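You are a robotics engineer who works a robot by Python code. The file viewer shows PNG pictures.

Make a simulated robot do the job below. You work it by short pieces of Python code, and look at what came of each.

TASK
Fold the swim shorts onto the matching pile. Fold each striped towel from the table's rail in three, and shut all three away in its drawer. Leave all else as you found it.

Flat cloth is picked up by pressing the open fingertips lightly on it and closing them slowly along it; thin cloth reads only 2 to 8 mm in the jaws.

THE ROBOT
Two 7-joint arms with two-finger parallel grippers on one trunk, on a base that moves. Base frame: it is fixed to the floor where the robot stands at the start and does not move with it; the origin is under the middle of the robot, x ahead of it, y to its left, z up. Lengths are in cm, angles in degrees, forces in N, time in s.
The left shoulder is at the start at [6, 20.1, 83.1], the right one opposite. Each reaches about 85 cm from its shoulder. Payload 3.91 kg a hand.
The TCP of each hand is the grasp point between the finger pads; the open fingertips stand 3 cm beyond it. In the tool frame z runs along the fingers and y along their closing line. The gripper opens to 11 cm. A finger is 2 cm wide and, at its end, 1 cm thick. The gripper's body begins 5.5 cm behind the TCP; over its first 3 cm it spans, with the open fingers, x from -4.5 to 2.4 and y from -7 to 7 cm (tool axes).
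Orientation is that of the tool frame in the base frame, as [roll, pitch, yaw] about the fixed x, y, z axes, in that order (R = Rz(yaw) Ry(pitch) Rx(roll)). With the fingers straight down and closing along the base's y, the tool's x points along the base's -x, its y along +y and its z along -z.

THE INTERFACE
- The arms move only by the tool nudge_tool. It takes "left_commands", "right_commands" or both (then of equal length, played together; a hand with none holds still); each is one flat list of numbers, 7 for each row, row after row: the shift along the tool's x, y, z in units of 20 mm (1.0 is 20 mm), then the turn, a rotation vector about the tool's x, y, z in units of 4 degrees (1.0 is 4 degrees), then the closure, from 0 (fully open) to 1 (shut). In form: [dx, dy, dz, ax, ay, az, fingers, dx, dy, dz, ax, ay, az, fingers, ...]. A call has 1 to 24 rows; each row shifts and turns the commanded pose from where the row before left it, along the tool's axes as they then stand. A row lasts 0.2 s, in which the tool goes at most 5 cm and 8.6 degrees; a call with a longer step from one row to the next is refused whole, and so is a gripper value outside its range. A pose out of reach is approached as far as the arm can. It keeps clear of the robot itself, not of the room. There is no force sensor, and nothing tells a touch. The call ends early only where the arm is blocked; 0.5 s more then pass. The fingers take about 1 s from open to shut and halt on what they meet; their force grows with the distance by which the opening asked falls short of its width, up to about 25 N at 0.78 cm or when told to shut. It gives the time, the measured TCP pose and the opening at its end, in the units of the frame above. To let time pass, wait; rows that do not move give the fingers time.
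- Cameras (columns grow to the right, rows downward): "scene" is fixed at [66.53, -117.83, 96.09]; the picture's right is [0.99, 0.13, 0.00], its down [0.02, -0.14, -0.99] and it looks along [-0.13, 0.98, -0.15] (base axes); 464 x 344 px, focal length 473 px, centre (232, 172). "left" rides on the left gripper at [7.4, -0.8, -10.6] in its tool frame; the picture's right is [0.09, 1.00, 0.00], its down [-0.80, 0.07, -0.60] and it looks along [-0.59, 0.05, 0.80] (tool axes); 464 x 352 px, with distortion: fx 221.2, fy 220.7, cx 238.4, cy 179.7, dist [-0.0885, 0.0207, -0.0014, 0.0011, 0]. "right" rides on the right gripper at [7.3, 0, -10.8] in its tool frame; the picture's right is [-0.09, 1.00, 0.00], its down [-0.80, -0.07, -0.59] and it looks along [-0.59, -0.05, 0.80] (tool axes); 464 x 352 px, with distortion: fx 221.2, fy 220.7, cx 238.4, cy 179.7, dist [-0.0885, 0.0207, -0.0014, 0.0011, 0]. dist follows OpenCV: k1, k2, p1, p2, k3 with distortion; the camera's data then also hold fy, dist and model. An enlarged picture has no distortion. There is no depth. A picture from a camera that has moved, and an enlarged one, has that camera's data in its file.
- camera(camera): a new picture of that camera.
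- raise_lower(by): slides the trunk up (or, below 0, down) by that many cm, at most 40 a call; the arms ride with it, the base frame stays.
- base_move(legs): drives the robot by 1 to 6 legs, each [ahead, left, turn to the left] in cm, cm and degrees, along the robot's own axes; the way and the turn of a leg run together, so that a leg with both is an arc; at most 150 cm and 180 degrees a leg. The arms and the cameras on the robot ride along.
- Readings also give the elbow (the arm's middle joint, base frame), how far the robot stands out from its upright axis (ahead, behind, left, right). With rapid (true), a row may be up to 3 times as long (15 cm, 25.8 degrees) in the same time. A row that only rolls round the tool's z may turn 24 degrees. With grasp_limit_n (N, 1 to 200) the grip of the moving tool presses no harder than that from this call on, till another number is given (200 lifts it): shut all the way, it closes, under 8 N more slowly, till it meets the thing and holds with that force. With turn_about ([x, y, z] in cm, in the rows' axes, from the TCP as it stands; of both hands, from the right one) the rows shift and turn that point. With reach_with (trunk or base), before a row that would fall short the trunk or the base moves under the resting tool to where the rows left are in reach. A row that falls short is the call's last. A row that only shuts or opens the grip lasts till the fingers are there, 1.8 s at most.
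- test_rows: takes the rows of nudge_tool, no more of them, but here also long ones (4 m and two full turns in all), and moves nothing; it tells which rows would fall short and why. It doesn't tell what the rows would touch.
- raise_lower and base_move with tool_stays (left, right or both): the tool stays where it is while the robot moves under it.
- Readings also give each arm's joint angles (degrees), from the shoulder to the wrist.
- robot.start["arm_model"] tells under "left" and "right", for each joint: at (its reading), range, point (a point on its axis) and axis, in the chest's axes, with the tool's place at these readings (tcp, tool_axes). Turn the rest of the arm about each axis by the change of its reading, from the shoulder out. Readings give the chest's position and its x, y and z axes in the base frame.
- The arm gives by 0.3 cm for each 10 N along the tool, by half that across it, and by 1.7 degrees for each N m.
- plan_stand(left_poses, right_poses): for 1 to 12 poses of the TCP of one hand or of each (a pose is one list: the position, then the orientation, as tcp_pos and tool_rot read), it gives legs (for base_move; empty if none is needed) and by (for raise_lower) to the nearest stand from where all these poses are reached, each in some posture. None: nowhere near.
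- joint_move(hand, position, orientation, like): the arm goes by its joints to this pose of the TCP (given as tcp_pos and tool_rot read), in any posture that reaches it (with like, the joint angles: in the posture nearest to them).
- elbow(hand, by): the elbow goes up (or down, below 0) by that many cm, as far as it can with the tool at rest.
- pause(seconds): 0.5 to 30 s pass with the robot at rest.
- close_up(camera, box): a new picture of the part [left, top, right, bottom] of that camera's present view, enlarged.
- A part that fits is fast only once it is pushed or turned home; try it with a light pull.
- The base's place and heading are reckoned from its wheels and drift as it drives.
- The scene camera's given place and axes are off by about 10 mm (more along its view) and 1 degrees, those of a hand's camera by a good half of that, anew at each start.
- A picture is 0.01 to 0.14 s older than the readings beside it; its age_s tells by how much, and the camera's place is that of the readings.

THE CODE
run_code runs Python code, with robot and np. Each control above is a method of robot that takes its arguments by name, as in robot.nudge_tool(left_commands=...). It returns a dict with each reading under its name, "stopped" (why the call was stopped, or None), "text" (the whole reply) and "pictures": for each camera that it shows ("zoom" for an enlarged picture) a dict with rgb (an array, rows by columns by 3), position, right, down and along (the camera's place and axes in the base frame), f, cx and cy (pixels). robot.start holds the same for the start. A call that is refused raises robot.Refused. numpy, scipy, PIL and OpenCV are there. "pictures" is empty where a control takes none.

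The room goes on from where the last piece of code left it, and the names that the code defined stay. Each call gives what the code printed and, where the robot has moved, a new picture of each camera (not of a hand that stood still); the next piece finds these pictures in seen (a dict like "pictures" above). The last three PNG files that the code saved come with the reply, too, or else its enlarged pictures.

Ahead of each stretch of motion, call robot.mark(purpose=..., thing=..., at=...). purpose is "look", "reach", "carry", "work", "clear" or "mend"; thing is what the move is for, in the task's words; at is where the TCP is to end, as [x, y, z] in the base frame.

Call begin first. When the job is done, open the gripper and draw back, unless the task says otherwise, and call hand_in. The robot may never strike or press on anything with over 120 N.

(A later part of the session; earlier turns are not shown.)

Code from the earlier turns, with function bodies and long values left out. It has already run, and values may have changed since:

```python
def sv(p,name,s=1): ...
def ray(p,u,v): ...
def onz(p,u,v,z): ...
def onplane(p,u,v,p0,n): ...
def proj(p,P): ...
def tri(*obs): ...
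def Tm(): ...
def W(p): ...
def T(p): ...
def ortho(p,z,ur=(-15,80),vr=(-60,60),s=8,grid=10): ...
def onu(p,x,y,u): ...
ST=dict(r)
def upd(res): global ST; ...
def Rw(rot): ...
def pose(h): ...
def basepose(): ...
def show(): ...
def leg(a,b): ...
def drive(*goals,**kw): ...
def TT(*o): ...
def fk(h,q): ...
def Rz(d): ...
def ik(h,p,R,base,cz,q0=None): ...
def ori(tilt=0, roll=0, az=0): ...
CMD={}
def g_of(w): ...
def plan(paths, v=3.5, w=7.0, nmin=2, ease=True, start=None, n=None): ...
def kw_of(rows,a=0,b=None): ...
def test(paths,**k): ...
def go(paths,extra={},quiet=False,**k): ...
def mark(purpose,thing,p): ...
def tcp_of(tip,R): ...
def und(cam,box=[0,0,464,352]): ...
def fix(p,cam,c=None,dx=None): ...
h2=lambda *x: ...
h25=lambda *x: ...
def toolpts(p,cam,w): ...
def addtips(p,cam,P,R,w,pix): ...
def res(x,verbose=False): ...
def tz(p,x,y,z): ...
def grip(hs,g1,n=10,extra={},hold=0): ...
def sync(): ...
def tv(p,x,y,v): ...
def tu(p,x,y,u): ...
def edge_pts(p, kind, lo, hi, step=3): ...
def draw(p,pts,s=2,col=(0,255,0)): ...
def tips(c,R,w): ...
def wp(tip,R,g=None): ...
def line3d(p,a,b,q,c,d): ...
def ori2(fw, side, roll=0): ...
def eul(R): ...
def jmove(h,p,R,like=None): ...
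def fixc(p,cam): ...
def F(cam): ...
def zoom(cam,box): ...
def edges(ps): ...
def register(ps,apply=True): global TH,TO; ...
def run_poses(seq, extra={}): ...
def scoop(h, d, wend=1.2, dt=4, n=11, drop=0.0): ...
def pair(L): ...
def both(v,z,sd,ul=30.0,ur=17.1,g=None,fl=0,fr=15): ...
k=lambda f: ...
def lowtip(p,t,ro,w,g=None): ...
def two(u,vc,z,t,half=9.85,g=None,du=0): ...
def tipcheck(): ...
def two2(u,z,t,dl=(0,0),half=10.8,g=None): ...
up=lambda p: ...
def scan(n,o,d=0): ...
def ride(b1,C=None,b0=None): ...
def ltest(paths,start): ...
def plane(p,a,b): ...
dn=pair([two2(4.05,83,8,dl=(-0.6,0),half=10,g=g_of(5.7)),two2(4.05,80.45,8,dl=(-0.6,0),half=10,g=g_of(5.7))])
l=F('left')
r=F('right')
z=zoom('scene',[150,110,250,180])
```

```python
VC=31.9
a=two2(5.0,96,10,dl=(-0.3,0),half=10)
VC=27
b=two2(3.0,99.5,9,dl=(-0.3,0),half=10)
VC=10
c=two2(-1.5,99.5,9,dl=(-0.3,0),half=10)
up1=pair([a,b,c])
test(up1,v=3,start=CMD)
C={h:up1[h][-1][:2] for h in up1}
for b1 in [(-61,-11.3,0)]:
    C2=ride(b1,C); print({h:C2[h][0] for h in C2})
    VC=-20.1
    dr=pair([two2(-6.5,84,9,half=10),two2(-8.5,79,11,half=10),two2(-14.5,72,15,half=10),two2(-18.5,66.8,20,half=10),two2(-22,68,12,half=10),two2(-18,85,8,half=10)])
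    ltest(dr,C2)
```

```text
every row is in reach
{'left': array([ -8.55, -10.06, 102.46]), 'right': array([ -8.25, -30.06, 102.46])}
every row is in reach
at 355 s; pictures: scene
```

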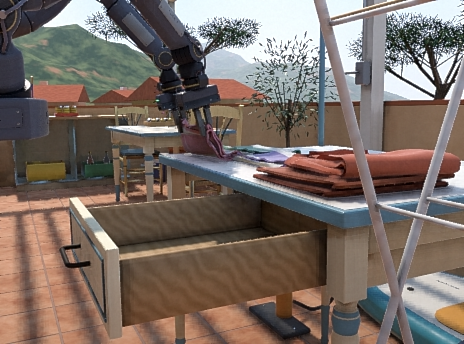

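```python
mark('carry','pink striped towel',[-8.4,-20.1,102.5])
go(up1,v=[2.2,2.6,3.2],start=CMD)
zz=zoom('scene',[130,70,290,190]); sv(zz['rgb'],'z0.png',2)
if ST['left_gripper_width']>0.65 and ST['right_gripper_width']>0.8:
    drive([-61,-11.3,0]); sync(); show()
l=F('left'); r=F('right'); print(register([l,r],apply=False))
sv(np.hstack([l['rgb'],r['rgb']]),'h.png',2)
z=zoom('scene',[60,60,360,290]); sv(z['rgb'],'z.png',2)
```

```text
left 13 rows -> [ -2.2   19.91 102.45] err [-0.08 -0.09 -0.01] rot err 0.2 w 0.81
right 13 rows -> [ -1.79  -0.04 102.49] err [ 0.03 -0.04  0.03] rot err 0.4 w 1.3
legs [[-6.43, -30.09, 0.03]]
t 362.2 stopped None base [-60.66 -11.8    0.17] chest z 114.17
left [ -8.07 -10.81 102.46] z [ 0.16 -0.01 -0.99] x [ 0.01  1.   -0.01] w 0.81 q [-31.1, 47.3, -8.4, 86.1, -20.9, 48.7, -52.3] elb [-33.16   3.8  140.1 ]
right [ -7.87 -30.77 102.56] z [ 0.16  0.   -0.99] x [-0. -1. -0.] w 1.3 q [-19.4, 36.2, -19.1, 95.0, -13.6, 42.9, -77.8] elb [-35.62 -35.36 142.1 ]
front 8 range -17.0 -3.0 slope -0.19 mean 0.52 rms 0.02
front 6 range -41.0 -31.0 slope -0.20 mean 0.79 rms 0.01
shift [0.43 0.   0.56]
None
at 364 s; pictures: scene, right, left, z0.png, h.png, z.png
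```

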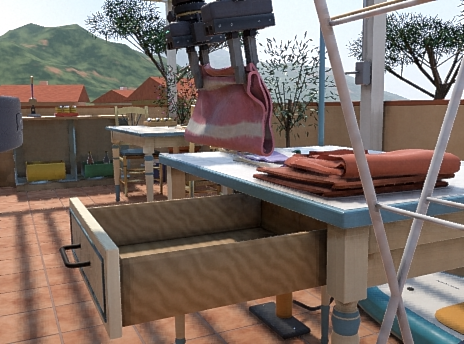

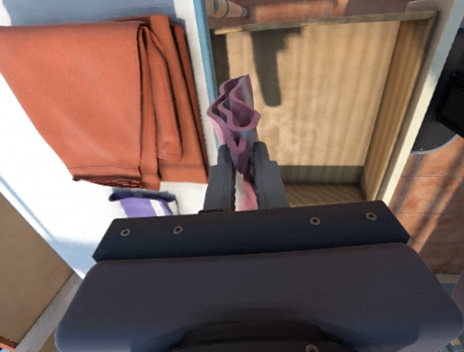

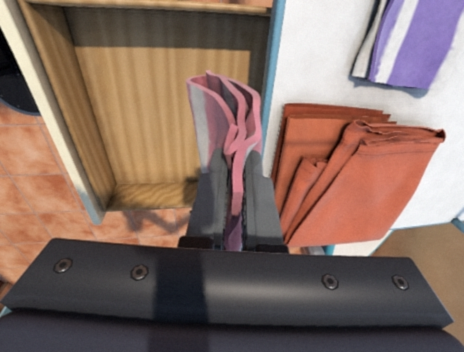

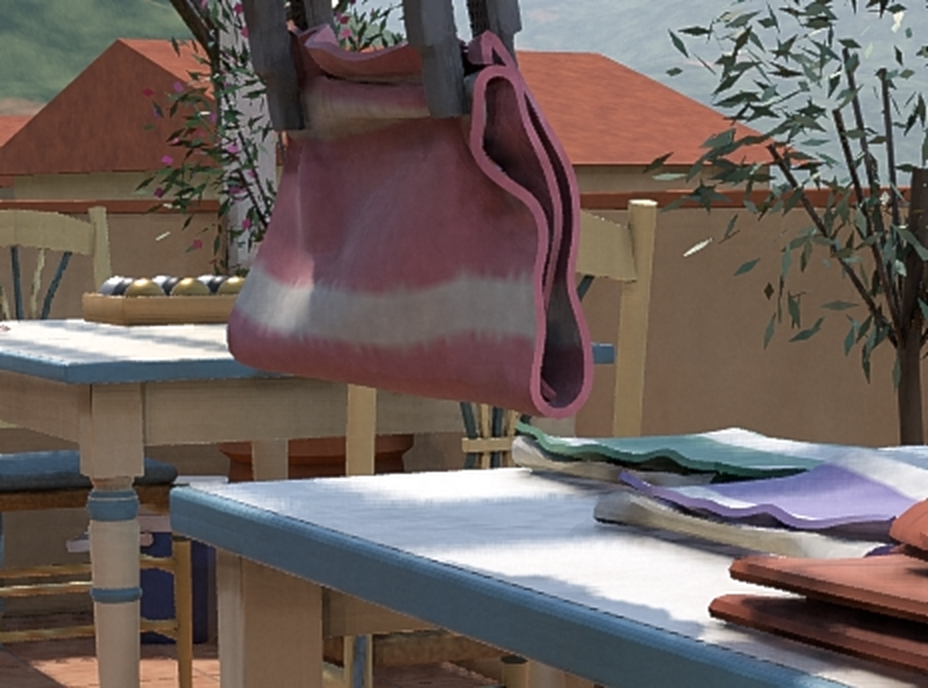

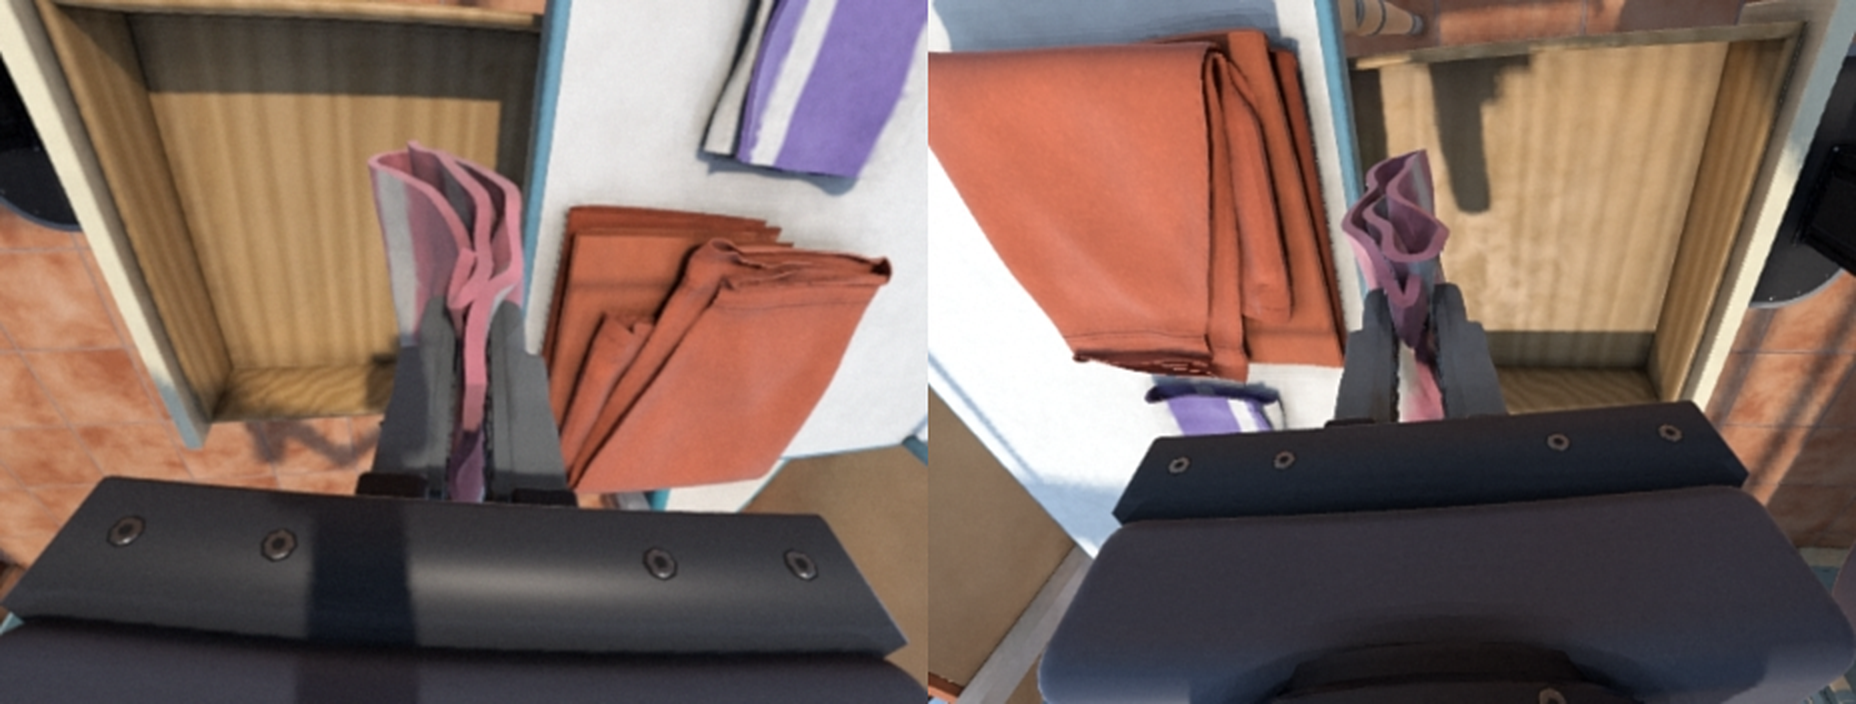

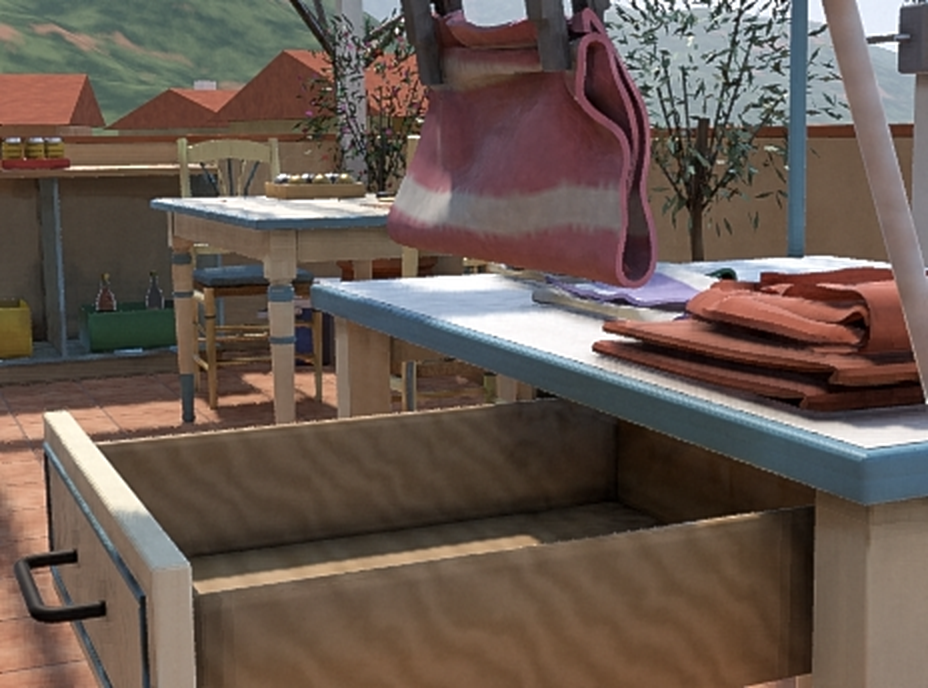

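```python
print('FL floor',TT((l,122/2,15/2),(r,(1650-928)/2,368/2)))
print('FR floor',TT((l,232/2,368/2),(r,(1727-928)/2,43/2)))
print('FR top',TT((l,213/2,420/2),(r,(1795-928)/2,36/2)))
print('B right',TT((z,634/2,287/2),(r,(1420-928)/2,155/2)))
print('B left',TT((z,395/2,240/2),(l,375/2,160/2)))
sv(np.hstack([ortho(l,65.5,(-40,10),(-50,10),11,5),ortho(r,65.5,(-40,10),(-50,10),11,5)]),'o.png',1)
sv(np.hstack([ortho(l,85,(-5,40),(-50,0),12,5),ortho(r,85,(-5,40),(-50,0),12,5)]),'o2.png',1)
```

```text
FL floor (array([-31.44,  -2.86,  65.97]), [0.32, 0.32])
FR floor (array([-30.73, -37.91,  66.28]), [0.2, 0.2])
FR top (array([-30.89, -38.34,  74.97]), [0.14, 0.14])
B right (array([ -6.05, -33.9 ,  86.84]), [0.25, 0.25])
B left (array([-10.87,  -8.81,  87.74]), [0.03, 0.03])
at 364 s; pictures: o.png, o2.png
```

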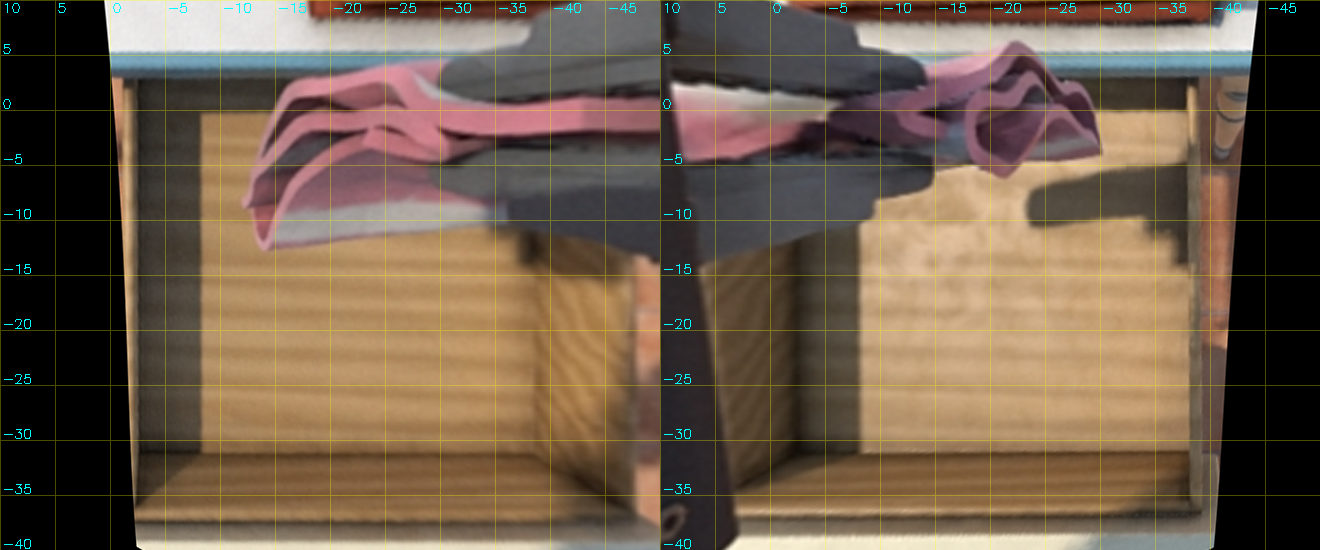

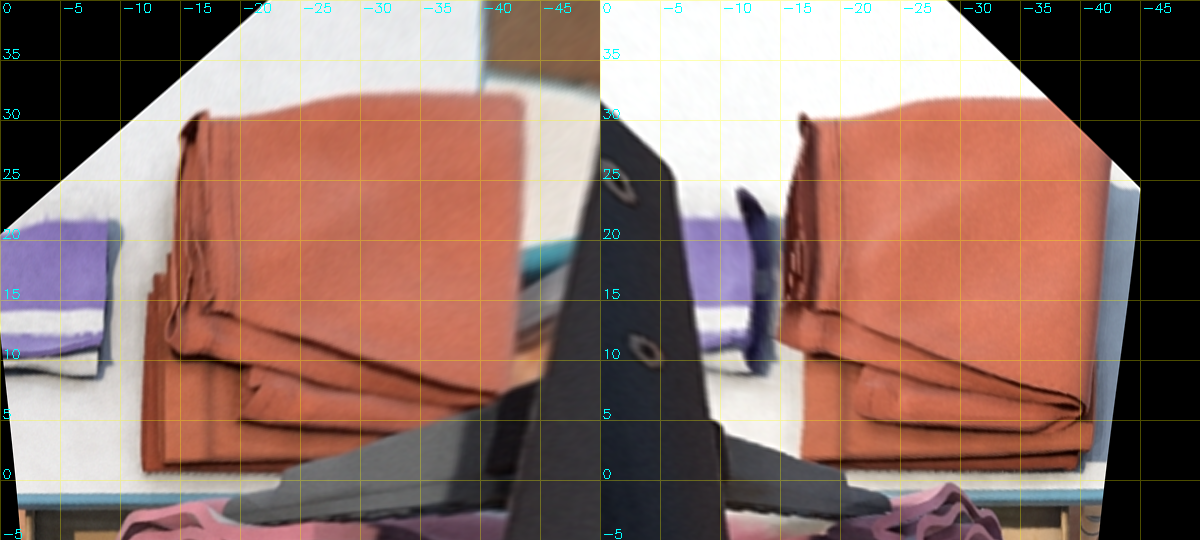

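```python
VC=-20.4
dr=pair([two2(-6.8,84,9,dl=(2.6,0),half=10),two2(-7.6,79.6,11,dl=(2.6,0),half=10),two2(-11.2,77,14,dl=(1.8,0),half=10),two2(-16.3,73,18,dl=(0.5,0),half=10),two2(-19.3,69.5,20,half=10),two2(-20.2,67.6,20,half=10)])
test(dr,v=[3.5,2.6,2.2,2.2,2,1.6],start=CMD)
mark('carry','pink striped towel',[-21.2,-20.4,70.4])
go(dr,v=[3.5,2.6,2.2,2.2,2,1.6],start=CMD)
l=F('left'); r=F('right')
sv(np.hstack([l['rgb'],r['rgb']]),'h.png',2)
z=zoom('scene',[60,130,300,300]); sv(z['rgb'],'z.png',2)
```

```text
every row is in reach
left 17 rows -> [-21.18 -10.49  70.5 ] err [ 0.05 -0.09  0.08] rot err 0.2 w 0.81
right 17 rows -> [-21.27 -30.48  70.35] err [-0.04 -0.08 -0.07] rot err 0.3 w 1.32
at 369 s; pictures: scene, right, left, h.png, z.png
```

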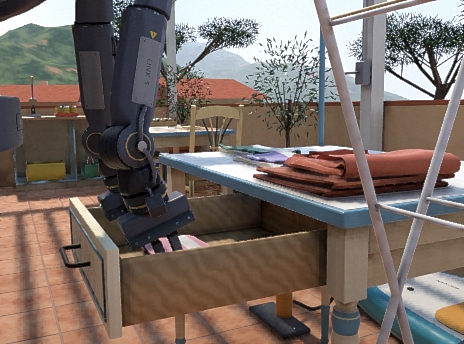

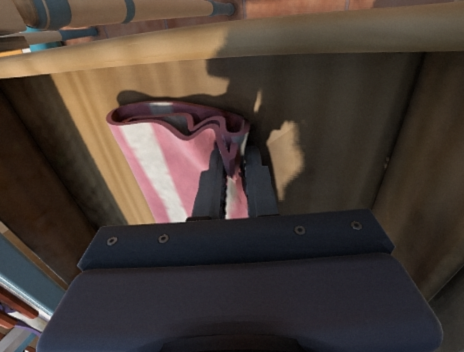

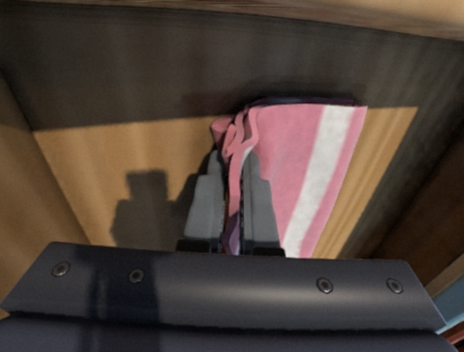

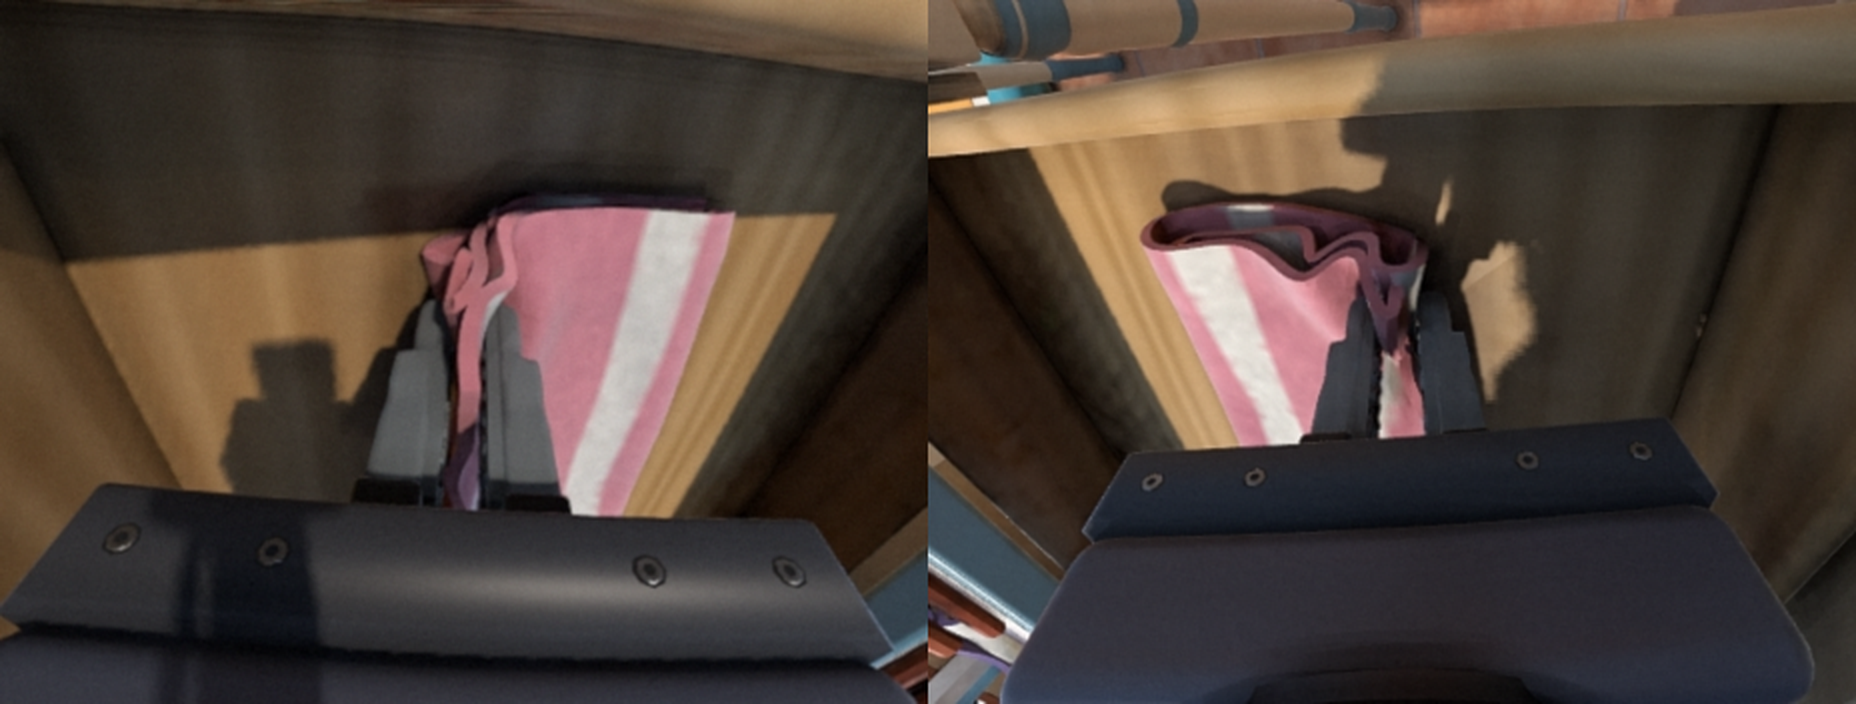

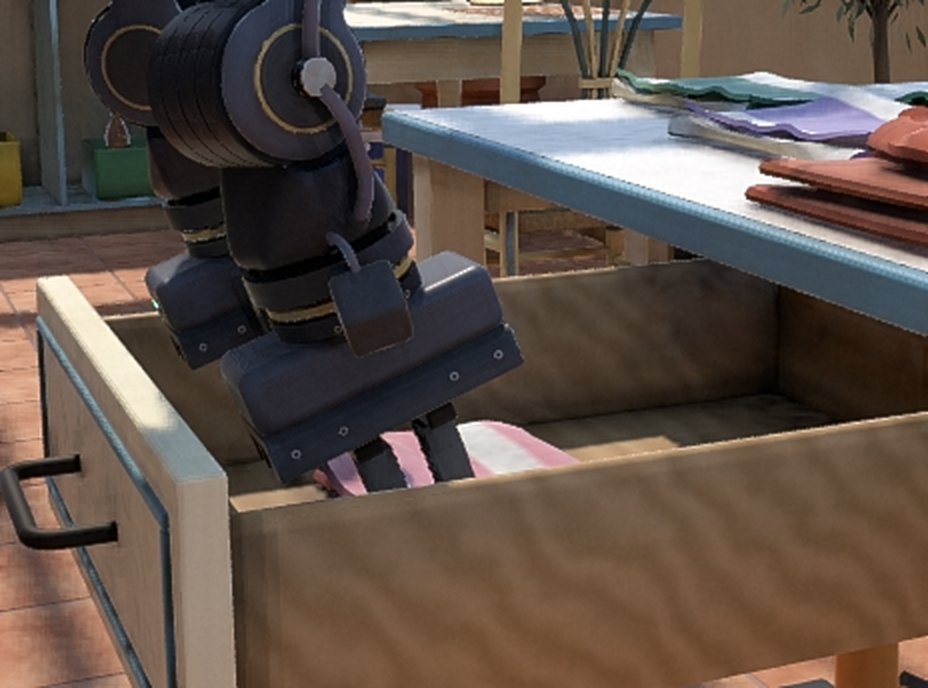

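```python
mark('clear','pink striped towel',[-22.8,-20.4,76])
rel=pair([two2(-22.3,67.7,6,half=10,g=g_of(5.2)),two2(-22.9,68.6,3,half=10,g=g_of(5.2)),two2(-22.6,73.5,4,half=10,g=g_of(5.2))])
go(rel,v=[0.7,1.2,2.2],w=4,start=CMD)
l=F('left'); r=F('right')
sv(np.hstack([l['rgb'],r['rgb']]),'h.png',2)
```

```text
left 8 rows -> [-22.73 -10.49  76.45] err [ 0.07 -0.09 -0.04] rot err 0.1 w 5.21
right 8 rows -> [-22.81 -30.49  76.5 ] err [-0.   -0.09  0.01] rot err 0.3 w 5.21
at 371 s; pictures: scene, right, left, h.png
```

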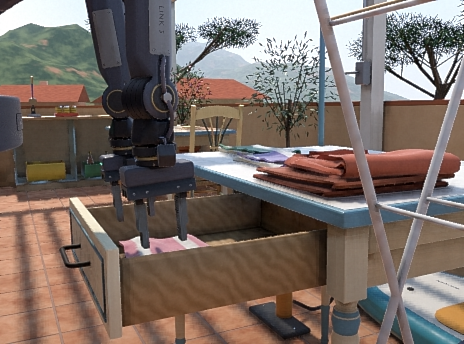

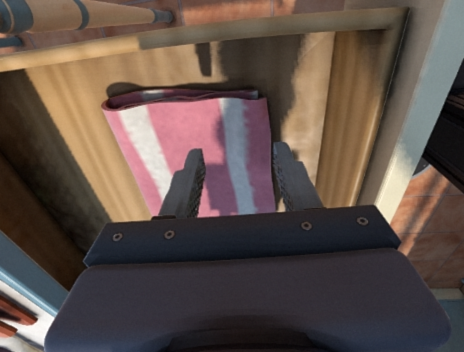

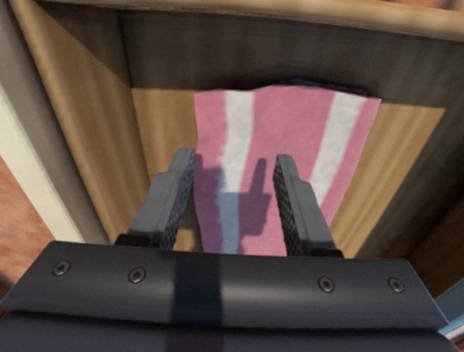

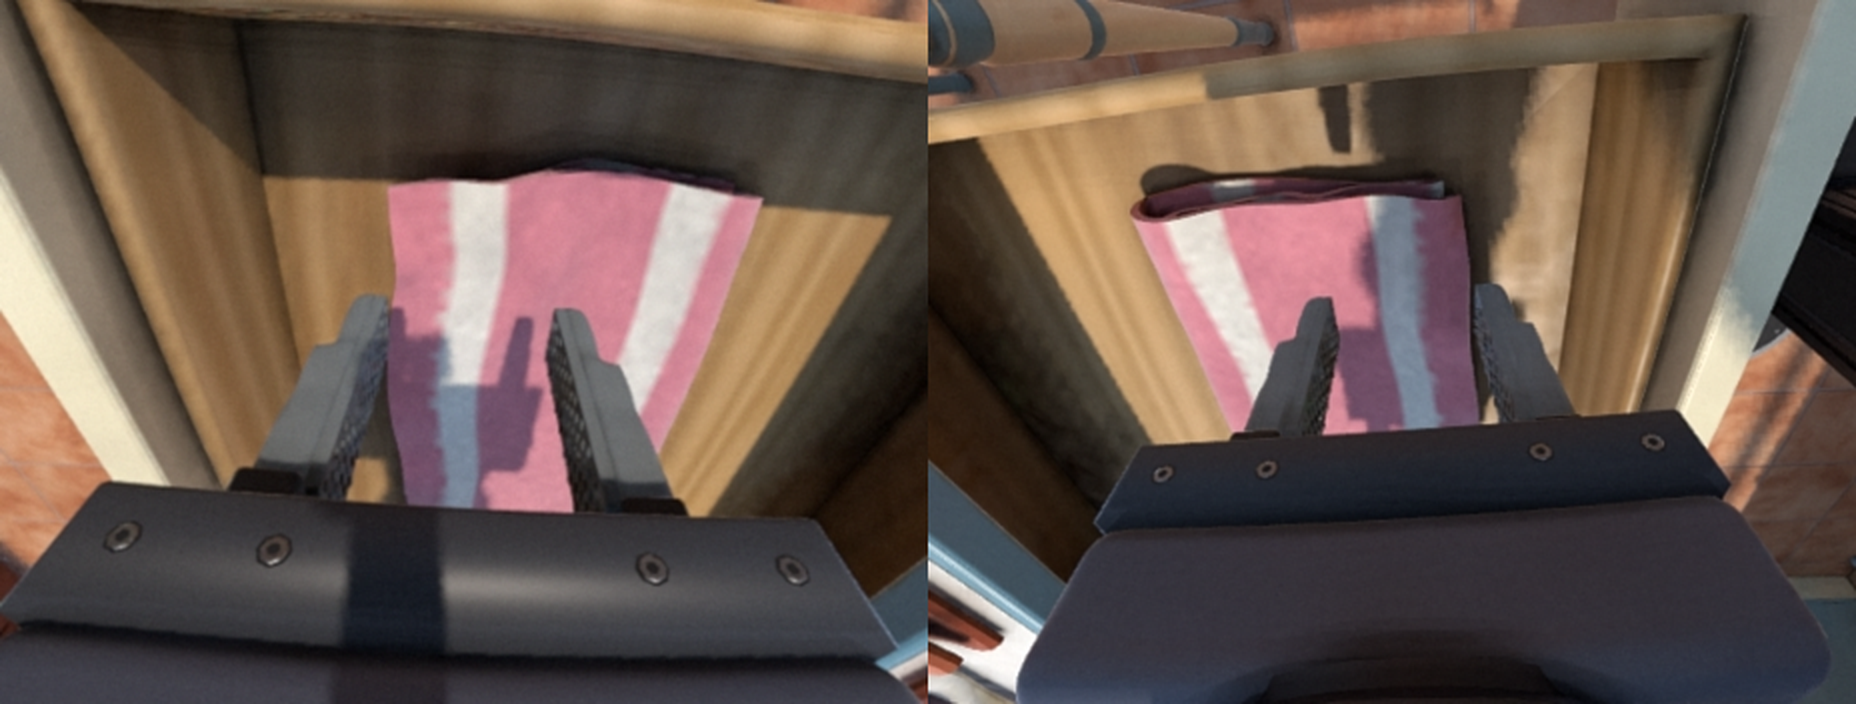

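```python
sv(np.hstack([ortho(l,67.3,(-35,5),(-42,2),14,5),ortho(r,67.3,(-35,5),(-42,2),14,5)]),'o0.png',1)
def tw(u,vc,z,t,g=None,dl=(0,0),half=10):
    global VC
    VC=vc; return two2(u,z,t,dl=dl,half=half,g=g)
p1=pair([tw(-19.5,-19.5,84,6),tw(-9,-10,89.5,8),tw(2.8,-1.45,88,8,g=g_of(6))])
test(p1,v=4,start=CMD)
C={h:p1[h][-1][:2] for h in p1}; C2=ride((-50,-6,0.17),C)
ltest(pair([tw(13.6,4.35,80.4,8),tw(15.5,4.35,80.4,17),tw(14,4.35,99,9),tw(3.5,-14,99,9)]),C2)
```

```text
every row is in reach
every row is in reach
at 371 s; pictures: scene, o0.png
```

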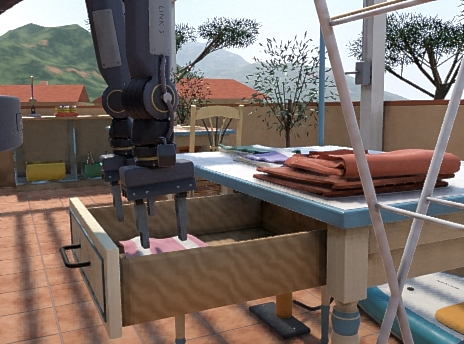

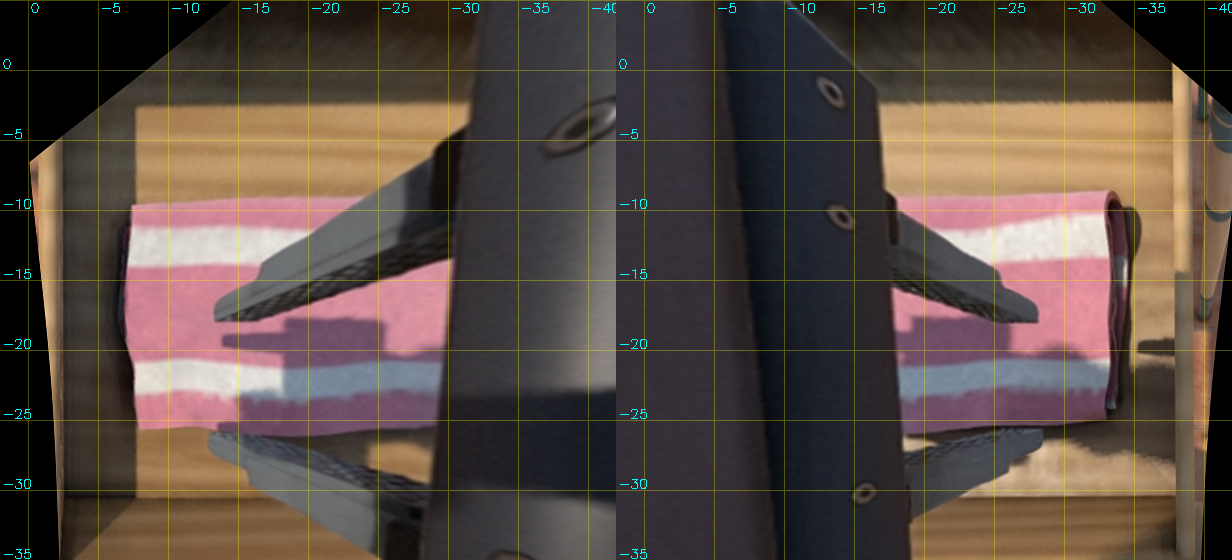

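```python
mark('reach','purple striped towel',[13.1,4.35,91])
go(p1,v=4,start=CMD)
drive([-50,-6,0.17]); sync(); show()
l=F('left'); r=F('right'); print(register([l,r],apply=False))
sv(np.hstack([l['rgb'],r['rgb']]),'h.png',2)
sv(np.hstack([ortho(l,81.0,(-5,35),(-18,27),16,5),ortho(r,81.0,(-5,35),(-18,27),16,5)]),'o.png',1)
z=zoom('scene',[215,115,315,185]); sv(z['rgb'],'z.png',2)
```

```text
left 12 rows -> [ 2.45  8.42 90.97] err [ 0.07 -0.13 -0.  ] rot err 0.2 w 5.99
right 12 rows -> [  2.39 -11.58  91.  ] err [ 0.01 -0.13  0.03] rot err 0.1 w 5.91
legs [[10.67, 5.76, -0.0]]
t 376.9 stopped None base [-49.94  -6.09   0.07] chest z 114.24
left [13.24 14.28 90.91] z [ 0.14 -0.   -0.99] x [ 0.  1. -0.] w 5.99 q [-10.0, 61.9, -21.7, 68.5, -1.2, 43.0, -89.8] elb [-14.36  14.43 131.  ]
right [13.14 -5.73 90.93] z [ 0.14 -0.   -0.99] x [-0. -1.  0.] w 5.91 q [-26.5, 74.3, -16.7, 55.3, -7.1, 50.9, -65.3] elb [-14.67 -15.97 127.8 ]
front 9 range 3.0 19.0 slope 0.24 mean 0.63 rms 0.01
front 8 range -11.0 3.0 slope -0.58 mean 0.86 rms 0.01
shift [0.79 0.01 0.64]
None
at 377 s; pictures: scene, right, left, h.png, o.png, z.png
```

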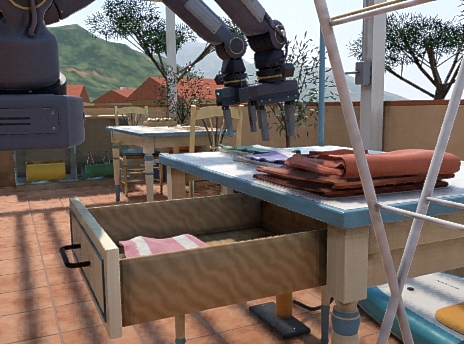

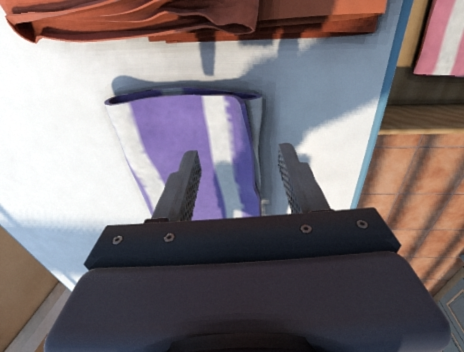

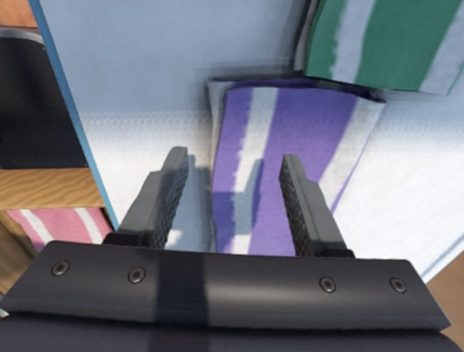

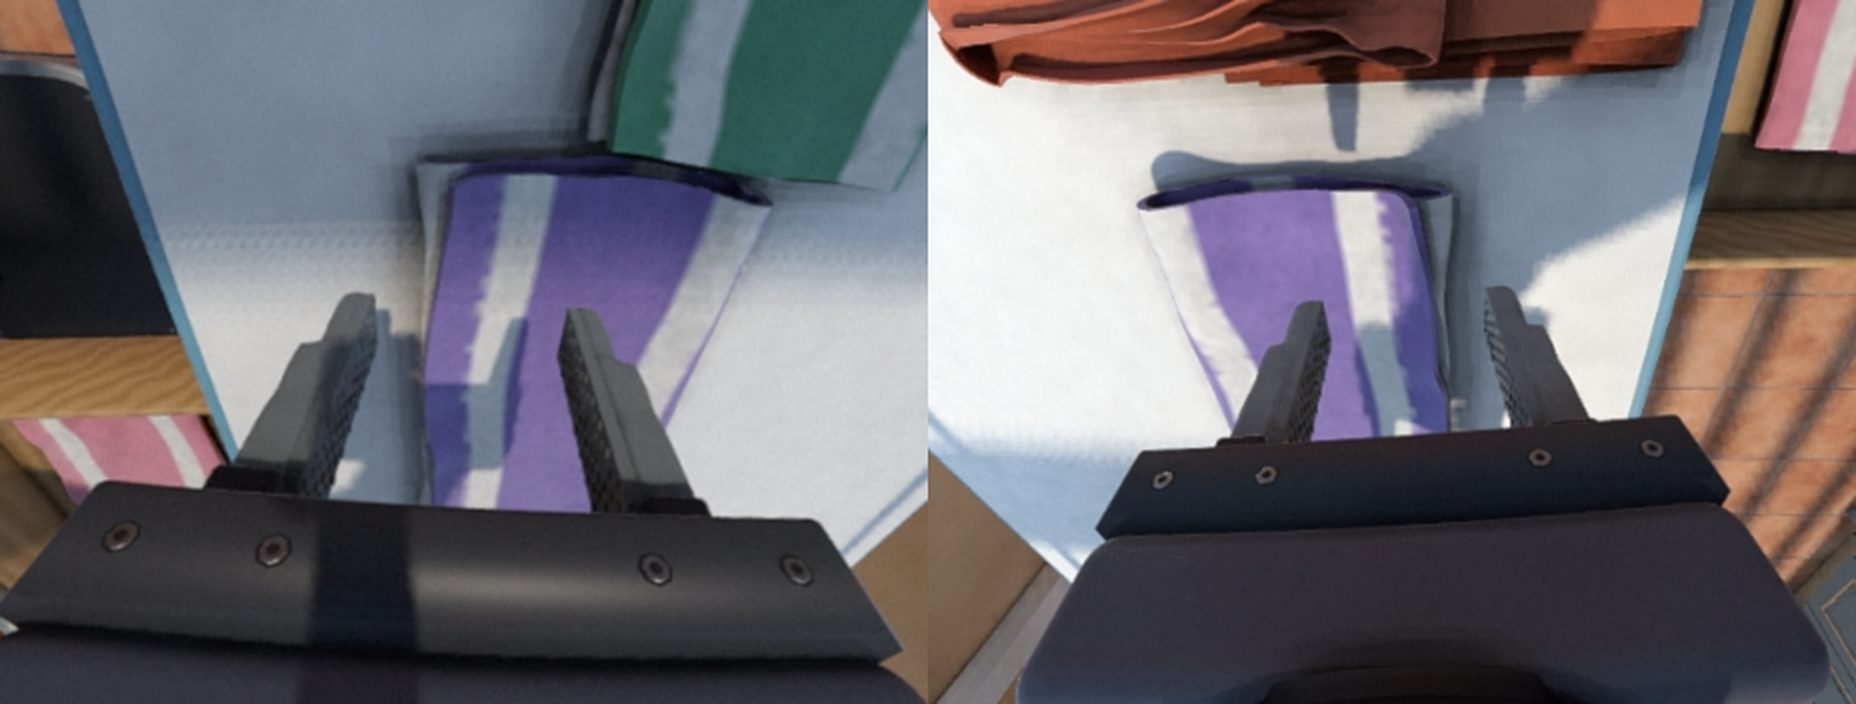

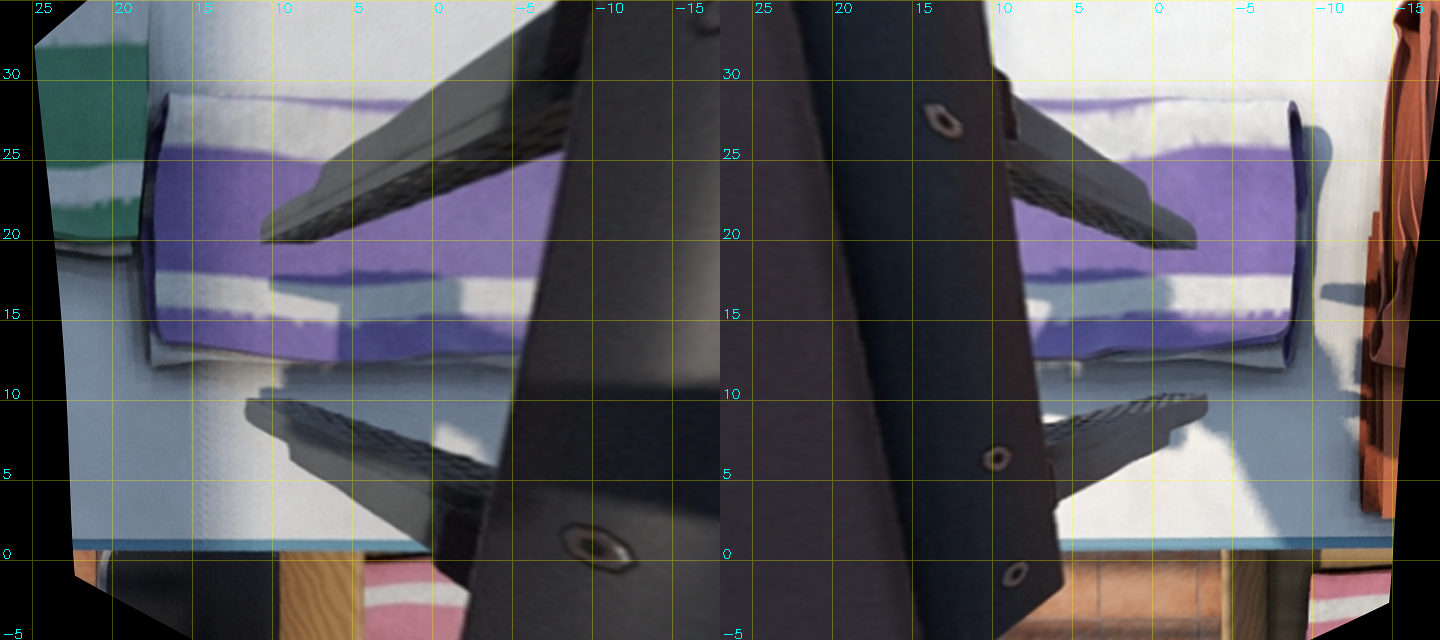

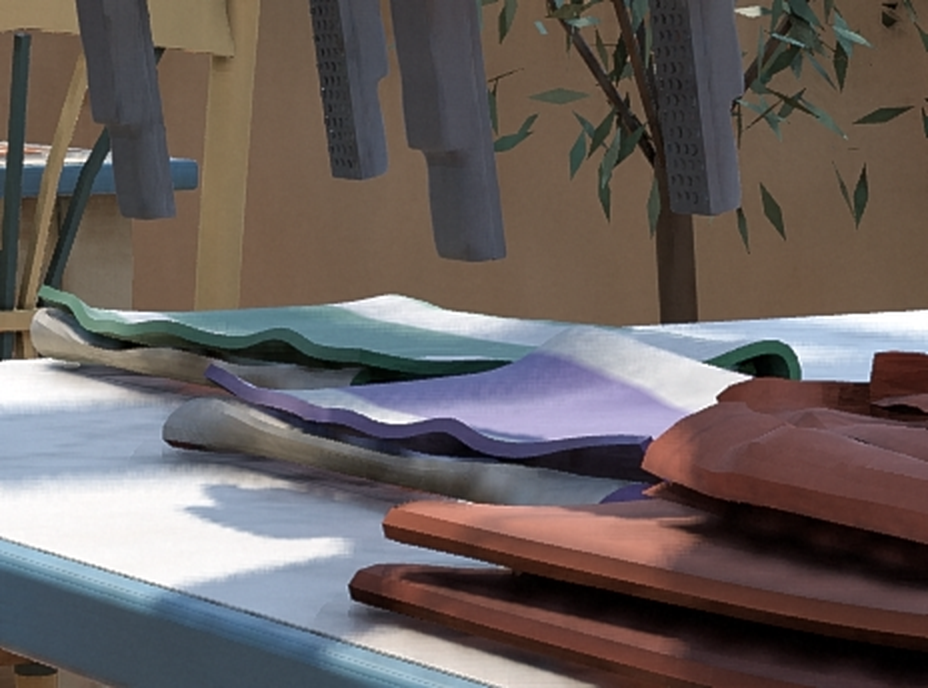

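```python
dn=pair([tw(14.3,4.35,83.3,7.7,g=g_of(5.9)),tw(14.3,4.35,80.45,7.7,g=g_of(5.9))])
mark('reach','purple striped towel',[13.9,4.35,83.4])
go(dn,v=[2.5,1.5],start=CMD)
l=F('left'); r=F('right')
sv(np.hstack([l['rgb'],r['rgb']]),'h.png',2)
```

```text
left 5 rows -> [13.84 14.31 83.59] err [-0.06 -0.04  0.17] rot err 0.5 w 5.99
right 5 rows -> [13.86 -5.69 83.56] err [-0.04 -0.04  0.14] rot err 0.4 w 5.91
at 378 s; pictures: scene, right, left, h.png
```

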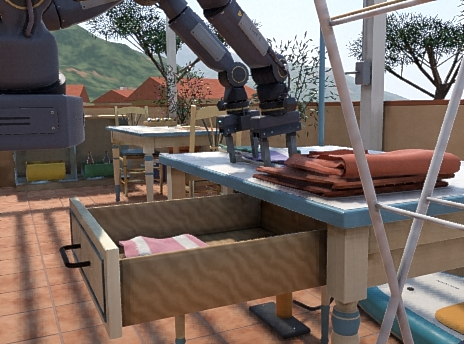

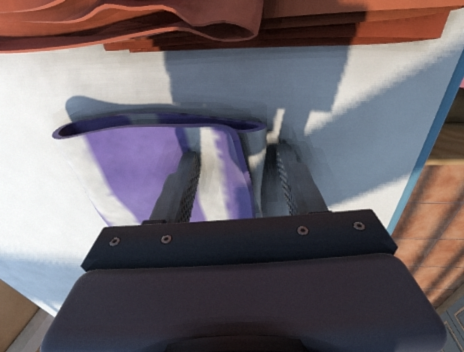

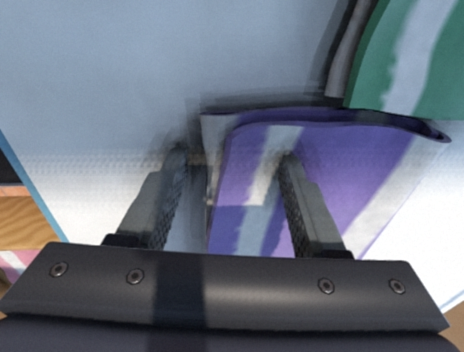

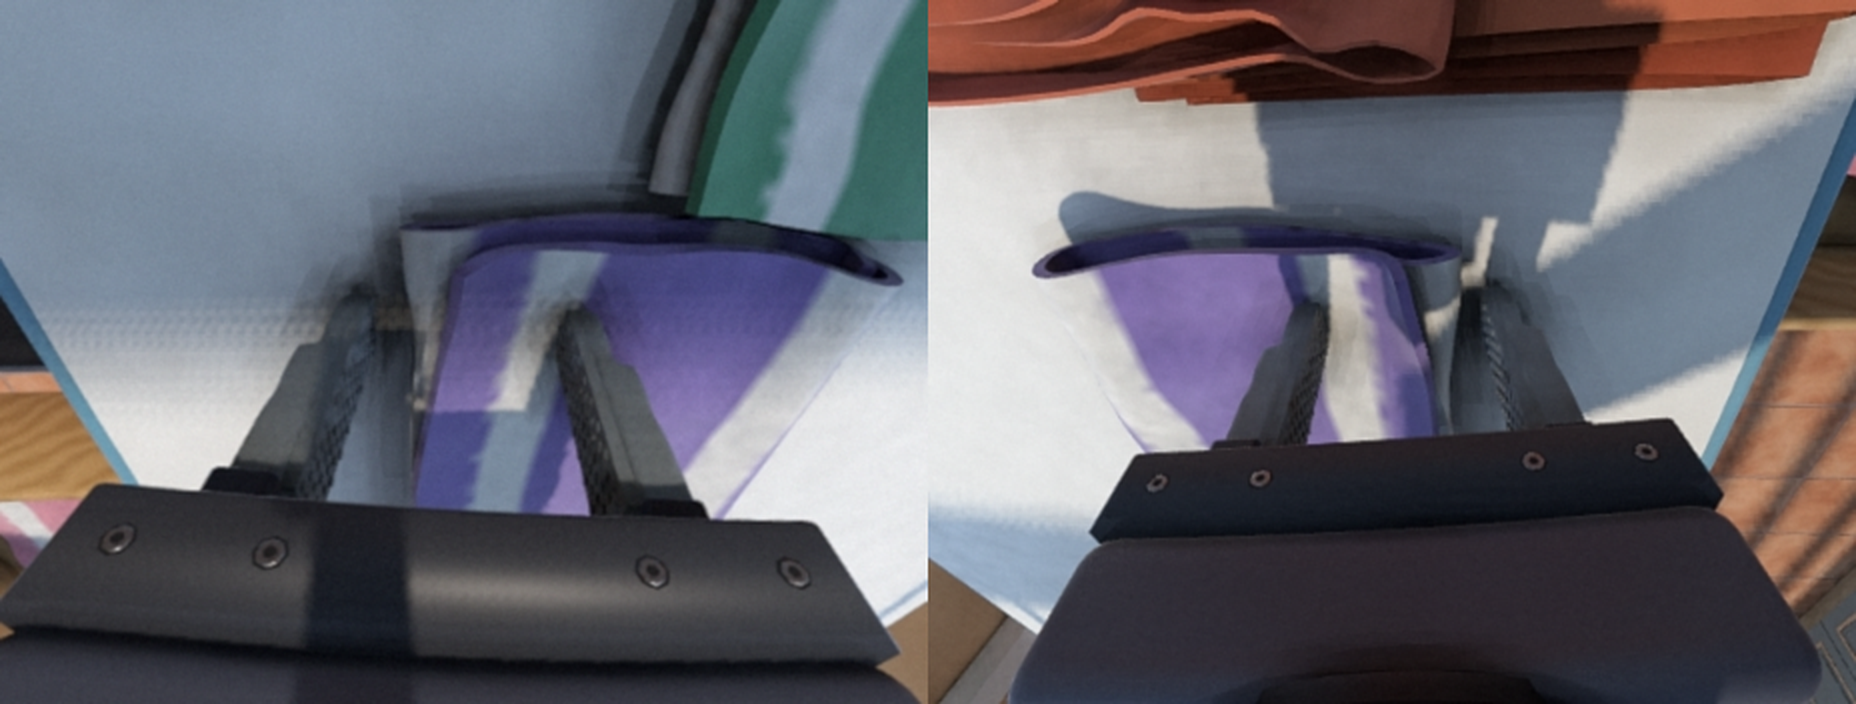

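```python
mark('work','purple striped towel',[15.5,4.35,83.3])
run_poses({h:scoop(h,[1,0,0],wend=1.8,dt=9,n=10,drop=-0.15) for h in ['left','right']})
l=F('left'); r=F('right')
sv(np.hstack([l['rgb'],r['rgb']]),'h0.png',2)
if min(ST['left_gripper_width'],ST['right_gripper_width'])>0.75:
    mark('carry','purple striped towel',[15.5,4.35,90.5])
    go(pair([tw(16.0,4.35,87.5,14)]),v=1.8,start=CMD)
    l=F('left'); r=F('right')
    sv(np.hstack([l['rgb'],r['rgb']]),'h.png',2)
z=zoom('scene',[215,110,315,180]); sv(z['rgb'],'z.png',2)
```

```text
left [15.47 14.12 83.72] err [-0.01 -0.23  0.38] w 0.95 None
right [15.51 -5.54 83.8 ] err [0.04 0.11 0.46] w 0.92 None
left 5 rows -> [15.24 14.28 90.43] err [-0.04 -0.07  0.02] rot err 0.4 w 0.89
right 5 rows -> [15.23 -5.61 90.42] err [-0.04  0.04  0.01] rot err 0.4 w 0.81
at 383 s; pictures: scene, right, left, h0.png, h.png, z.png
```

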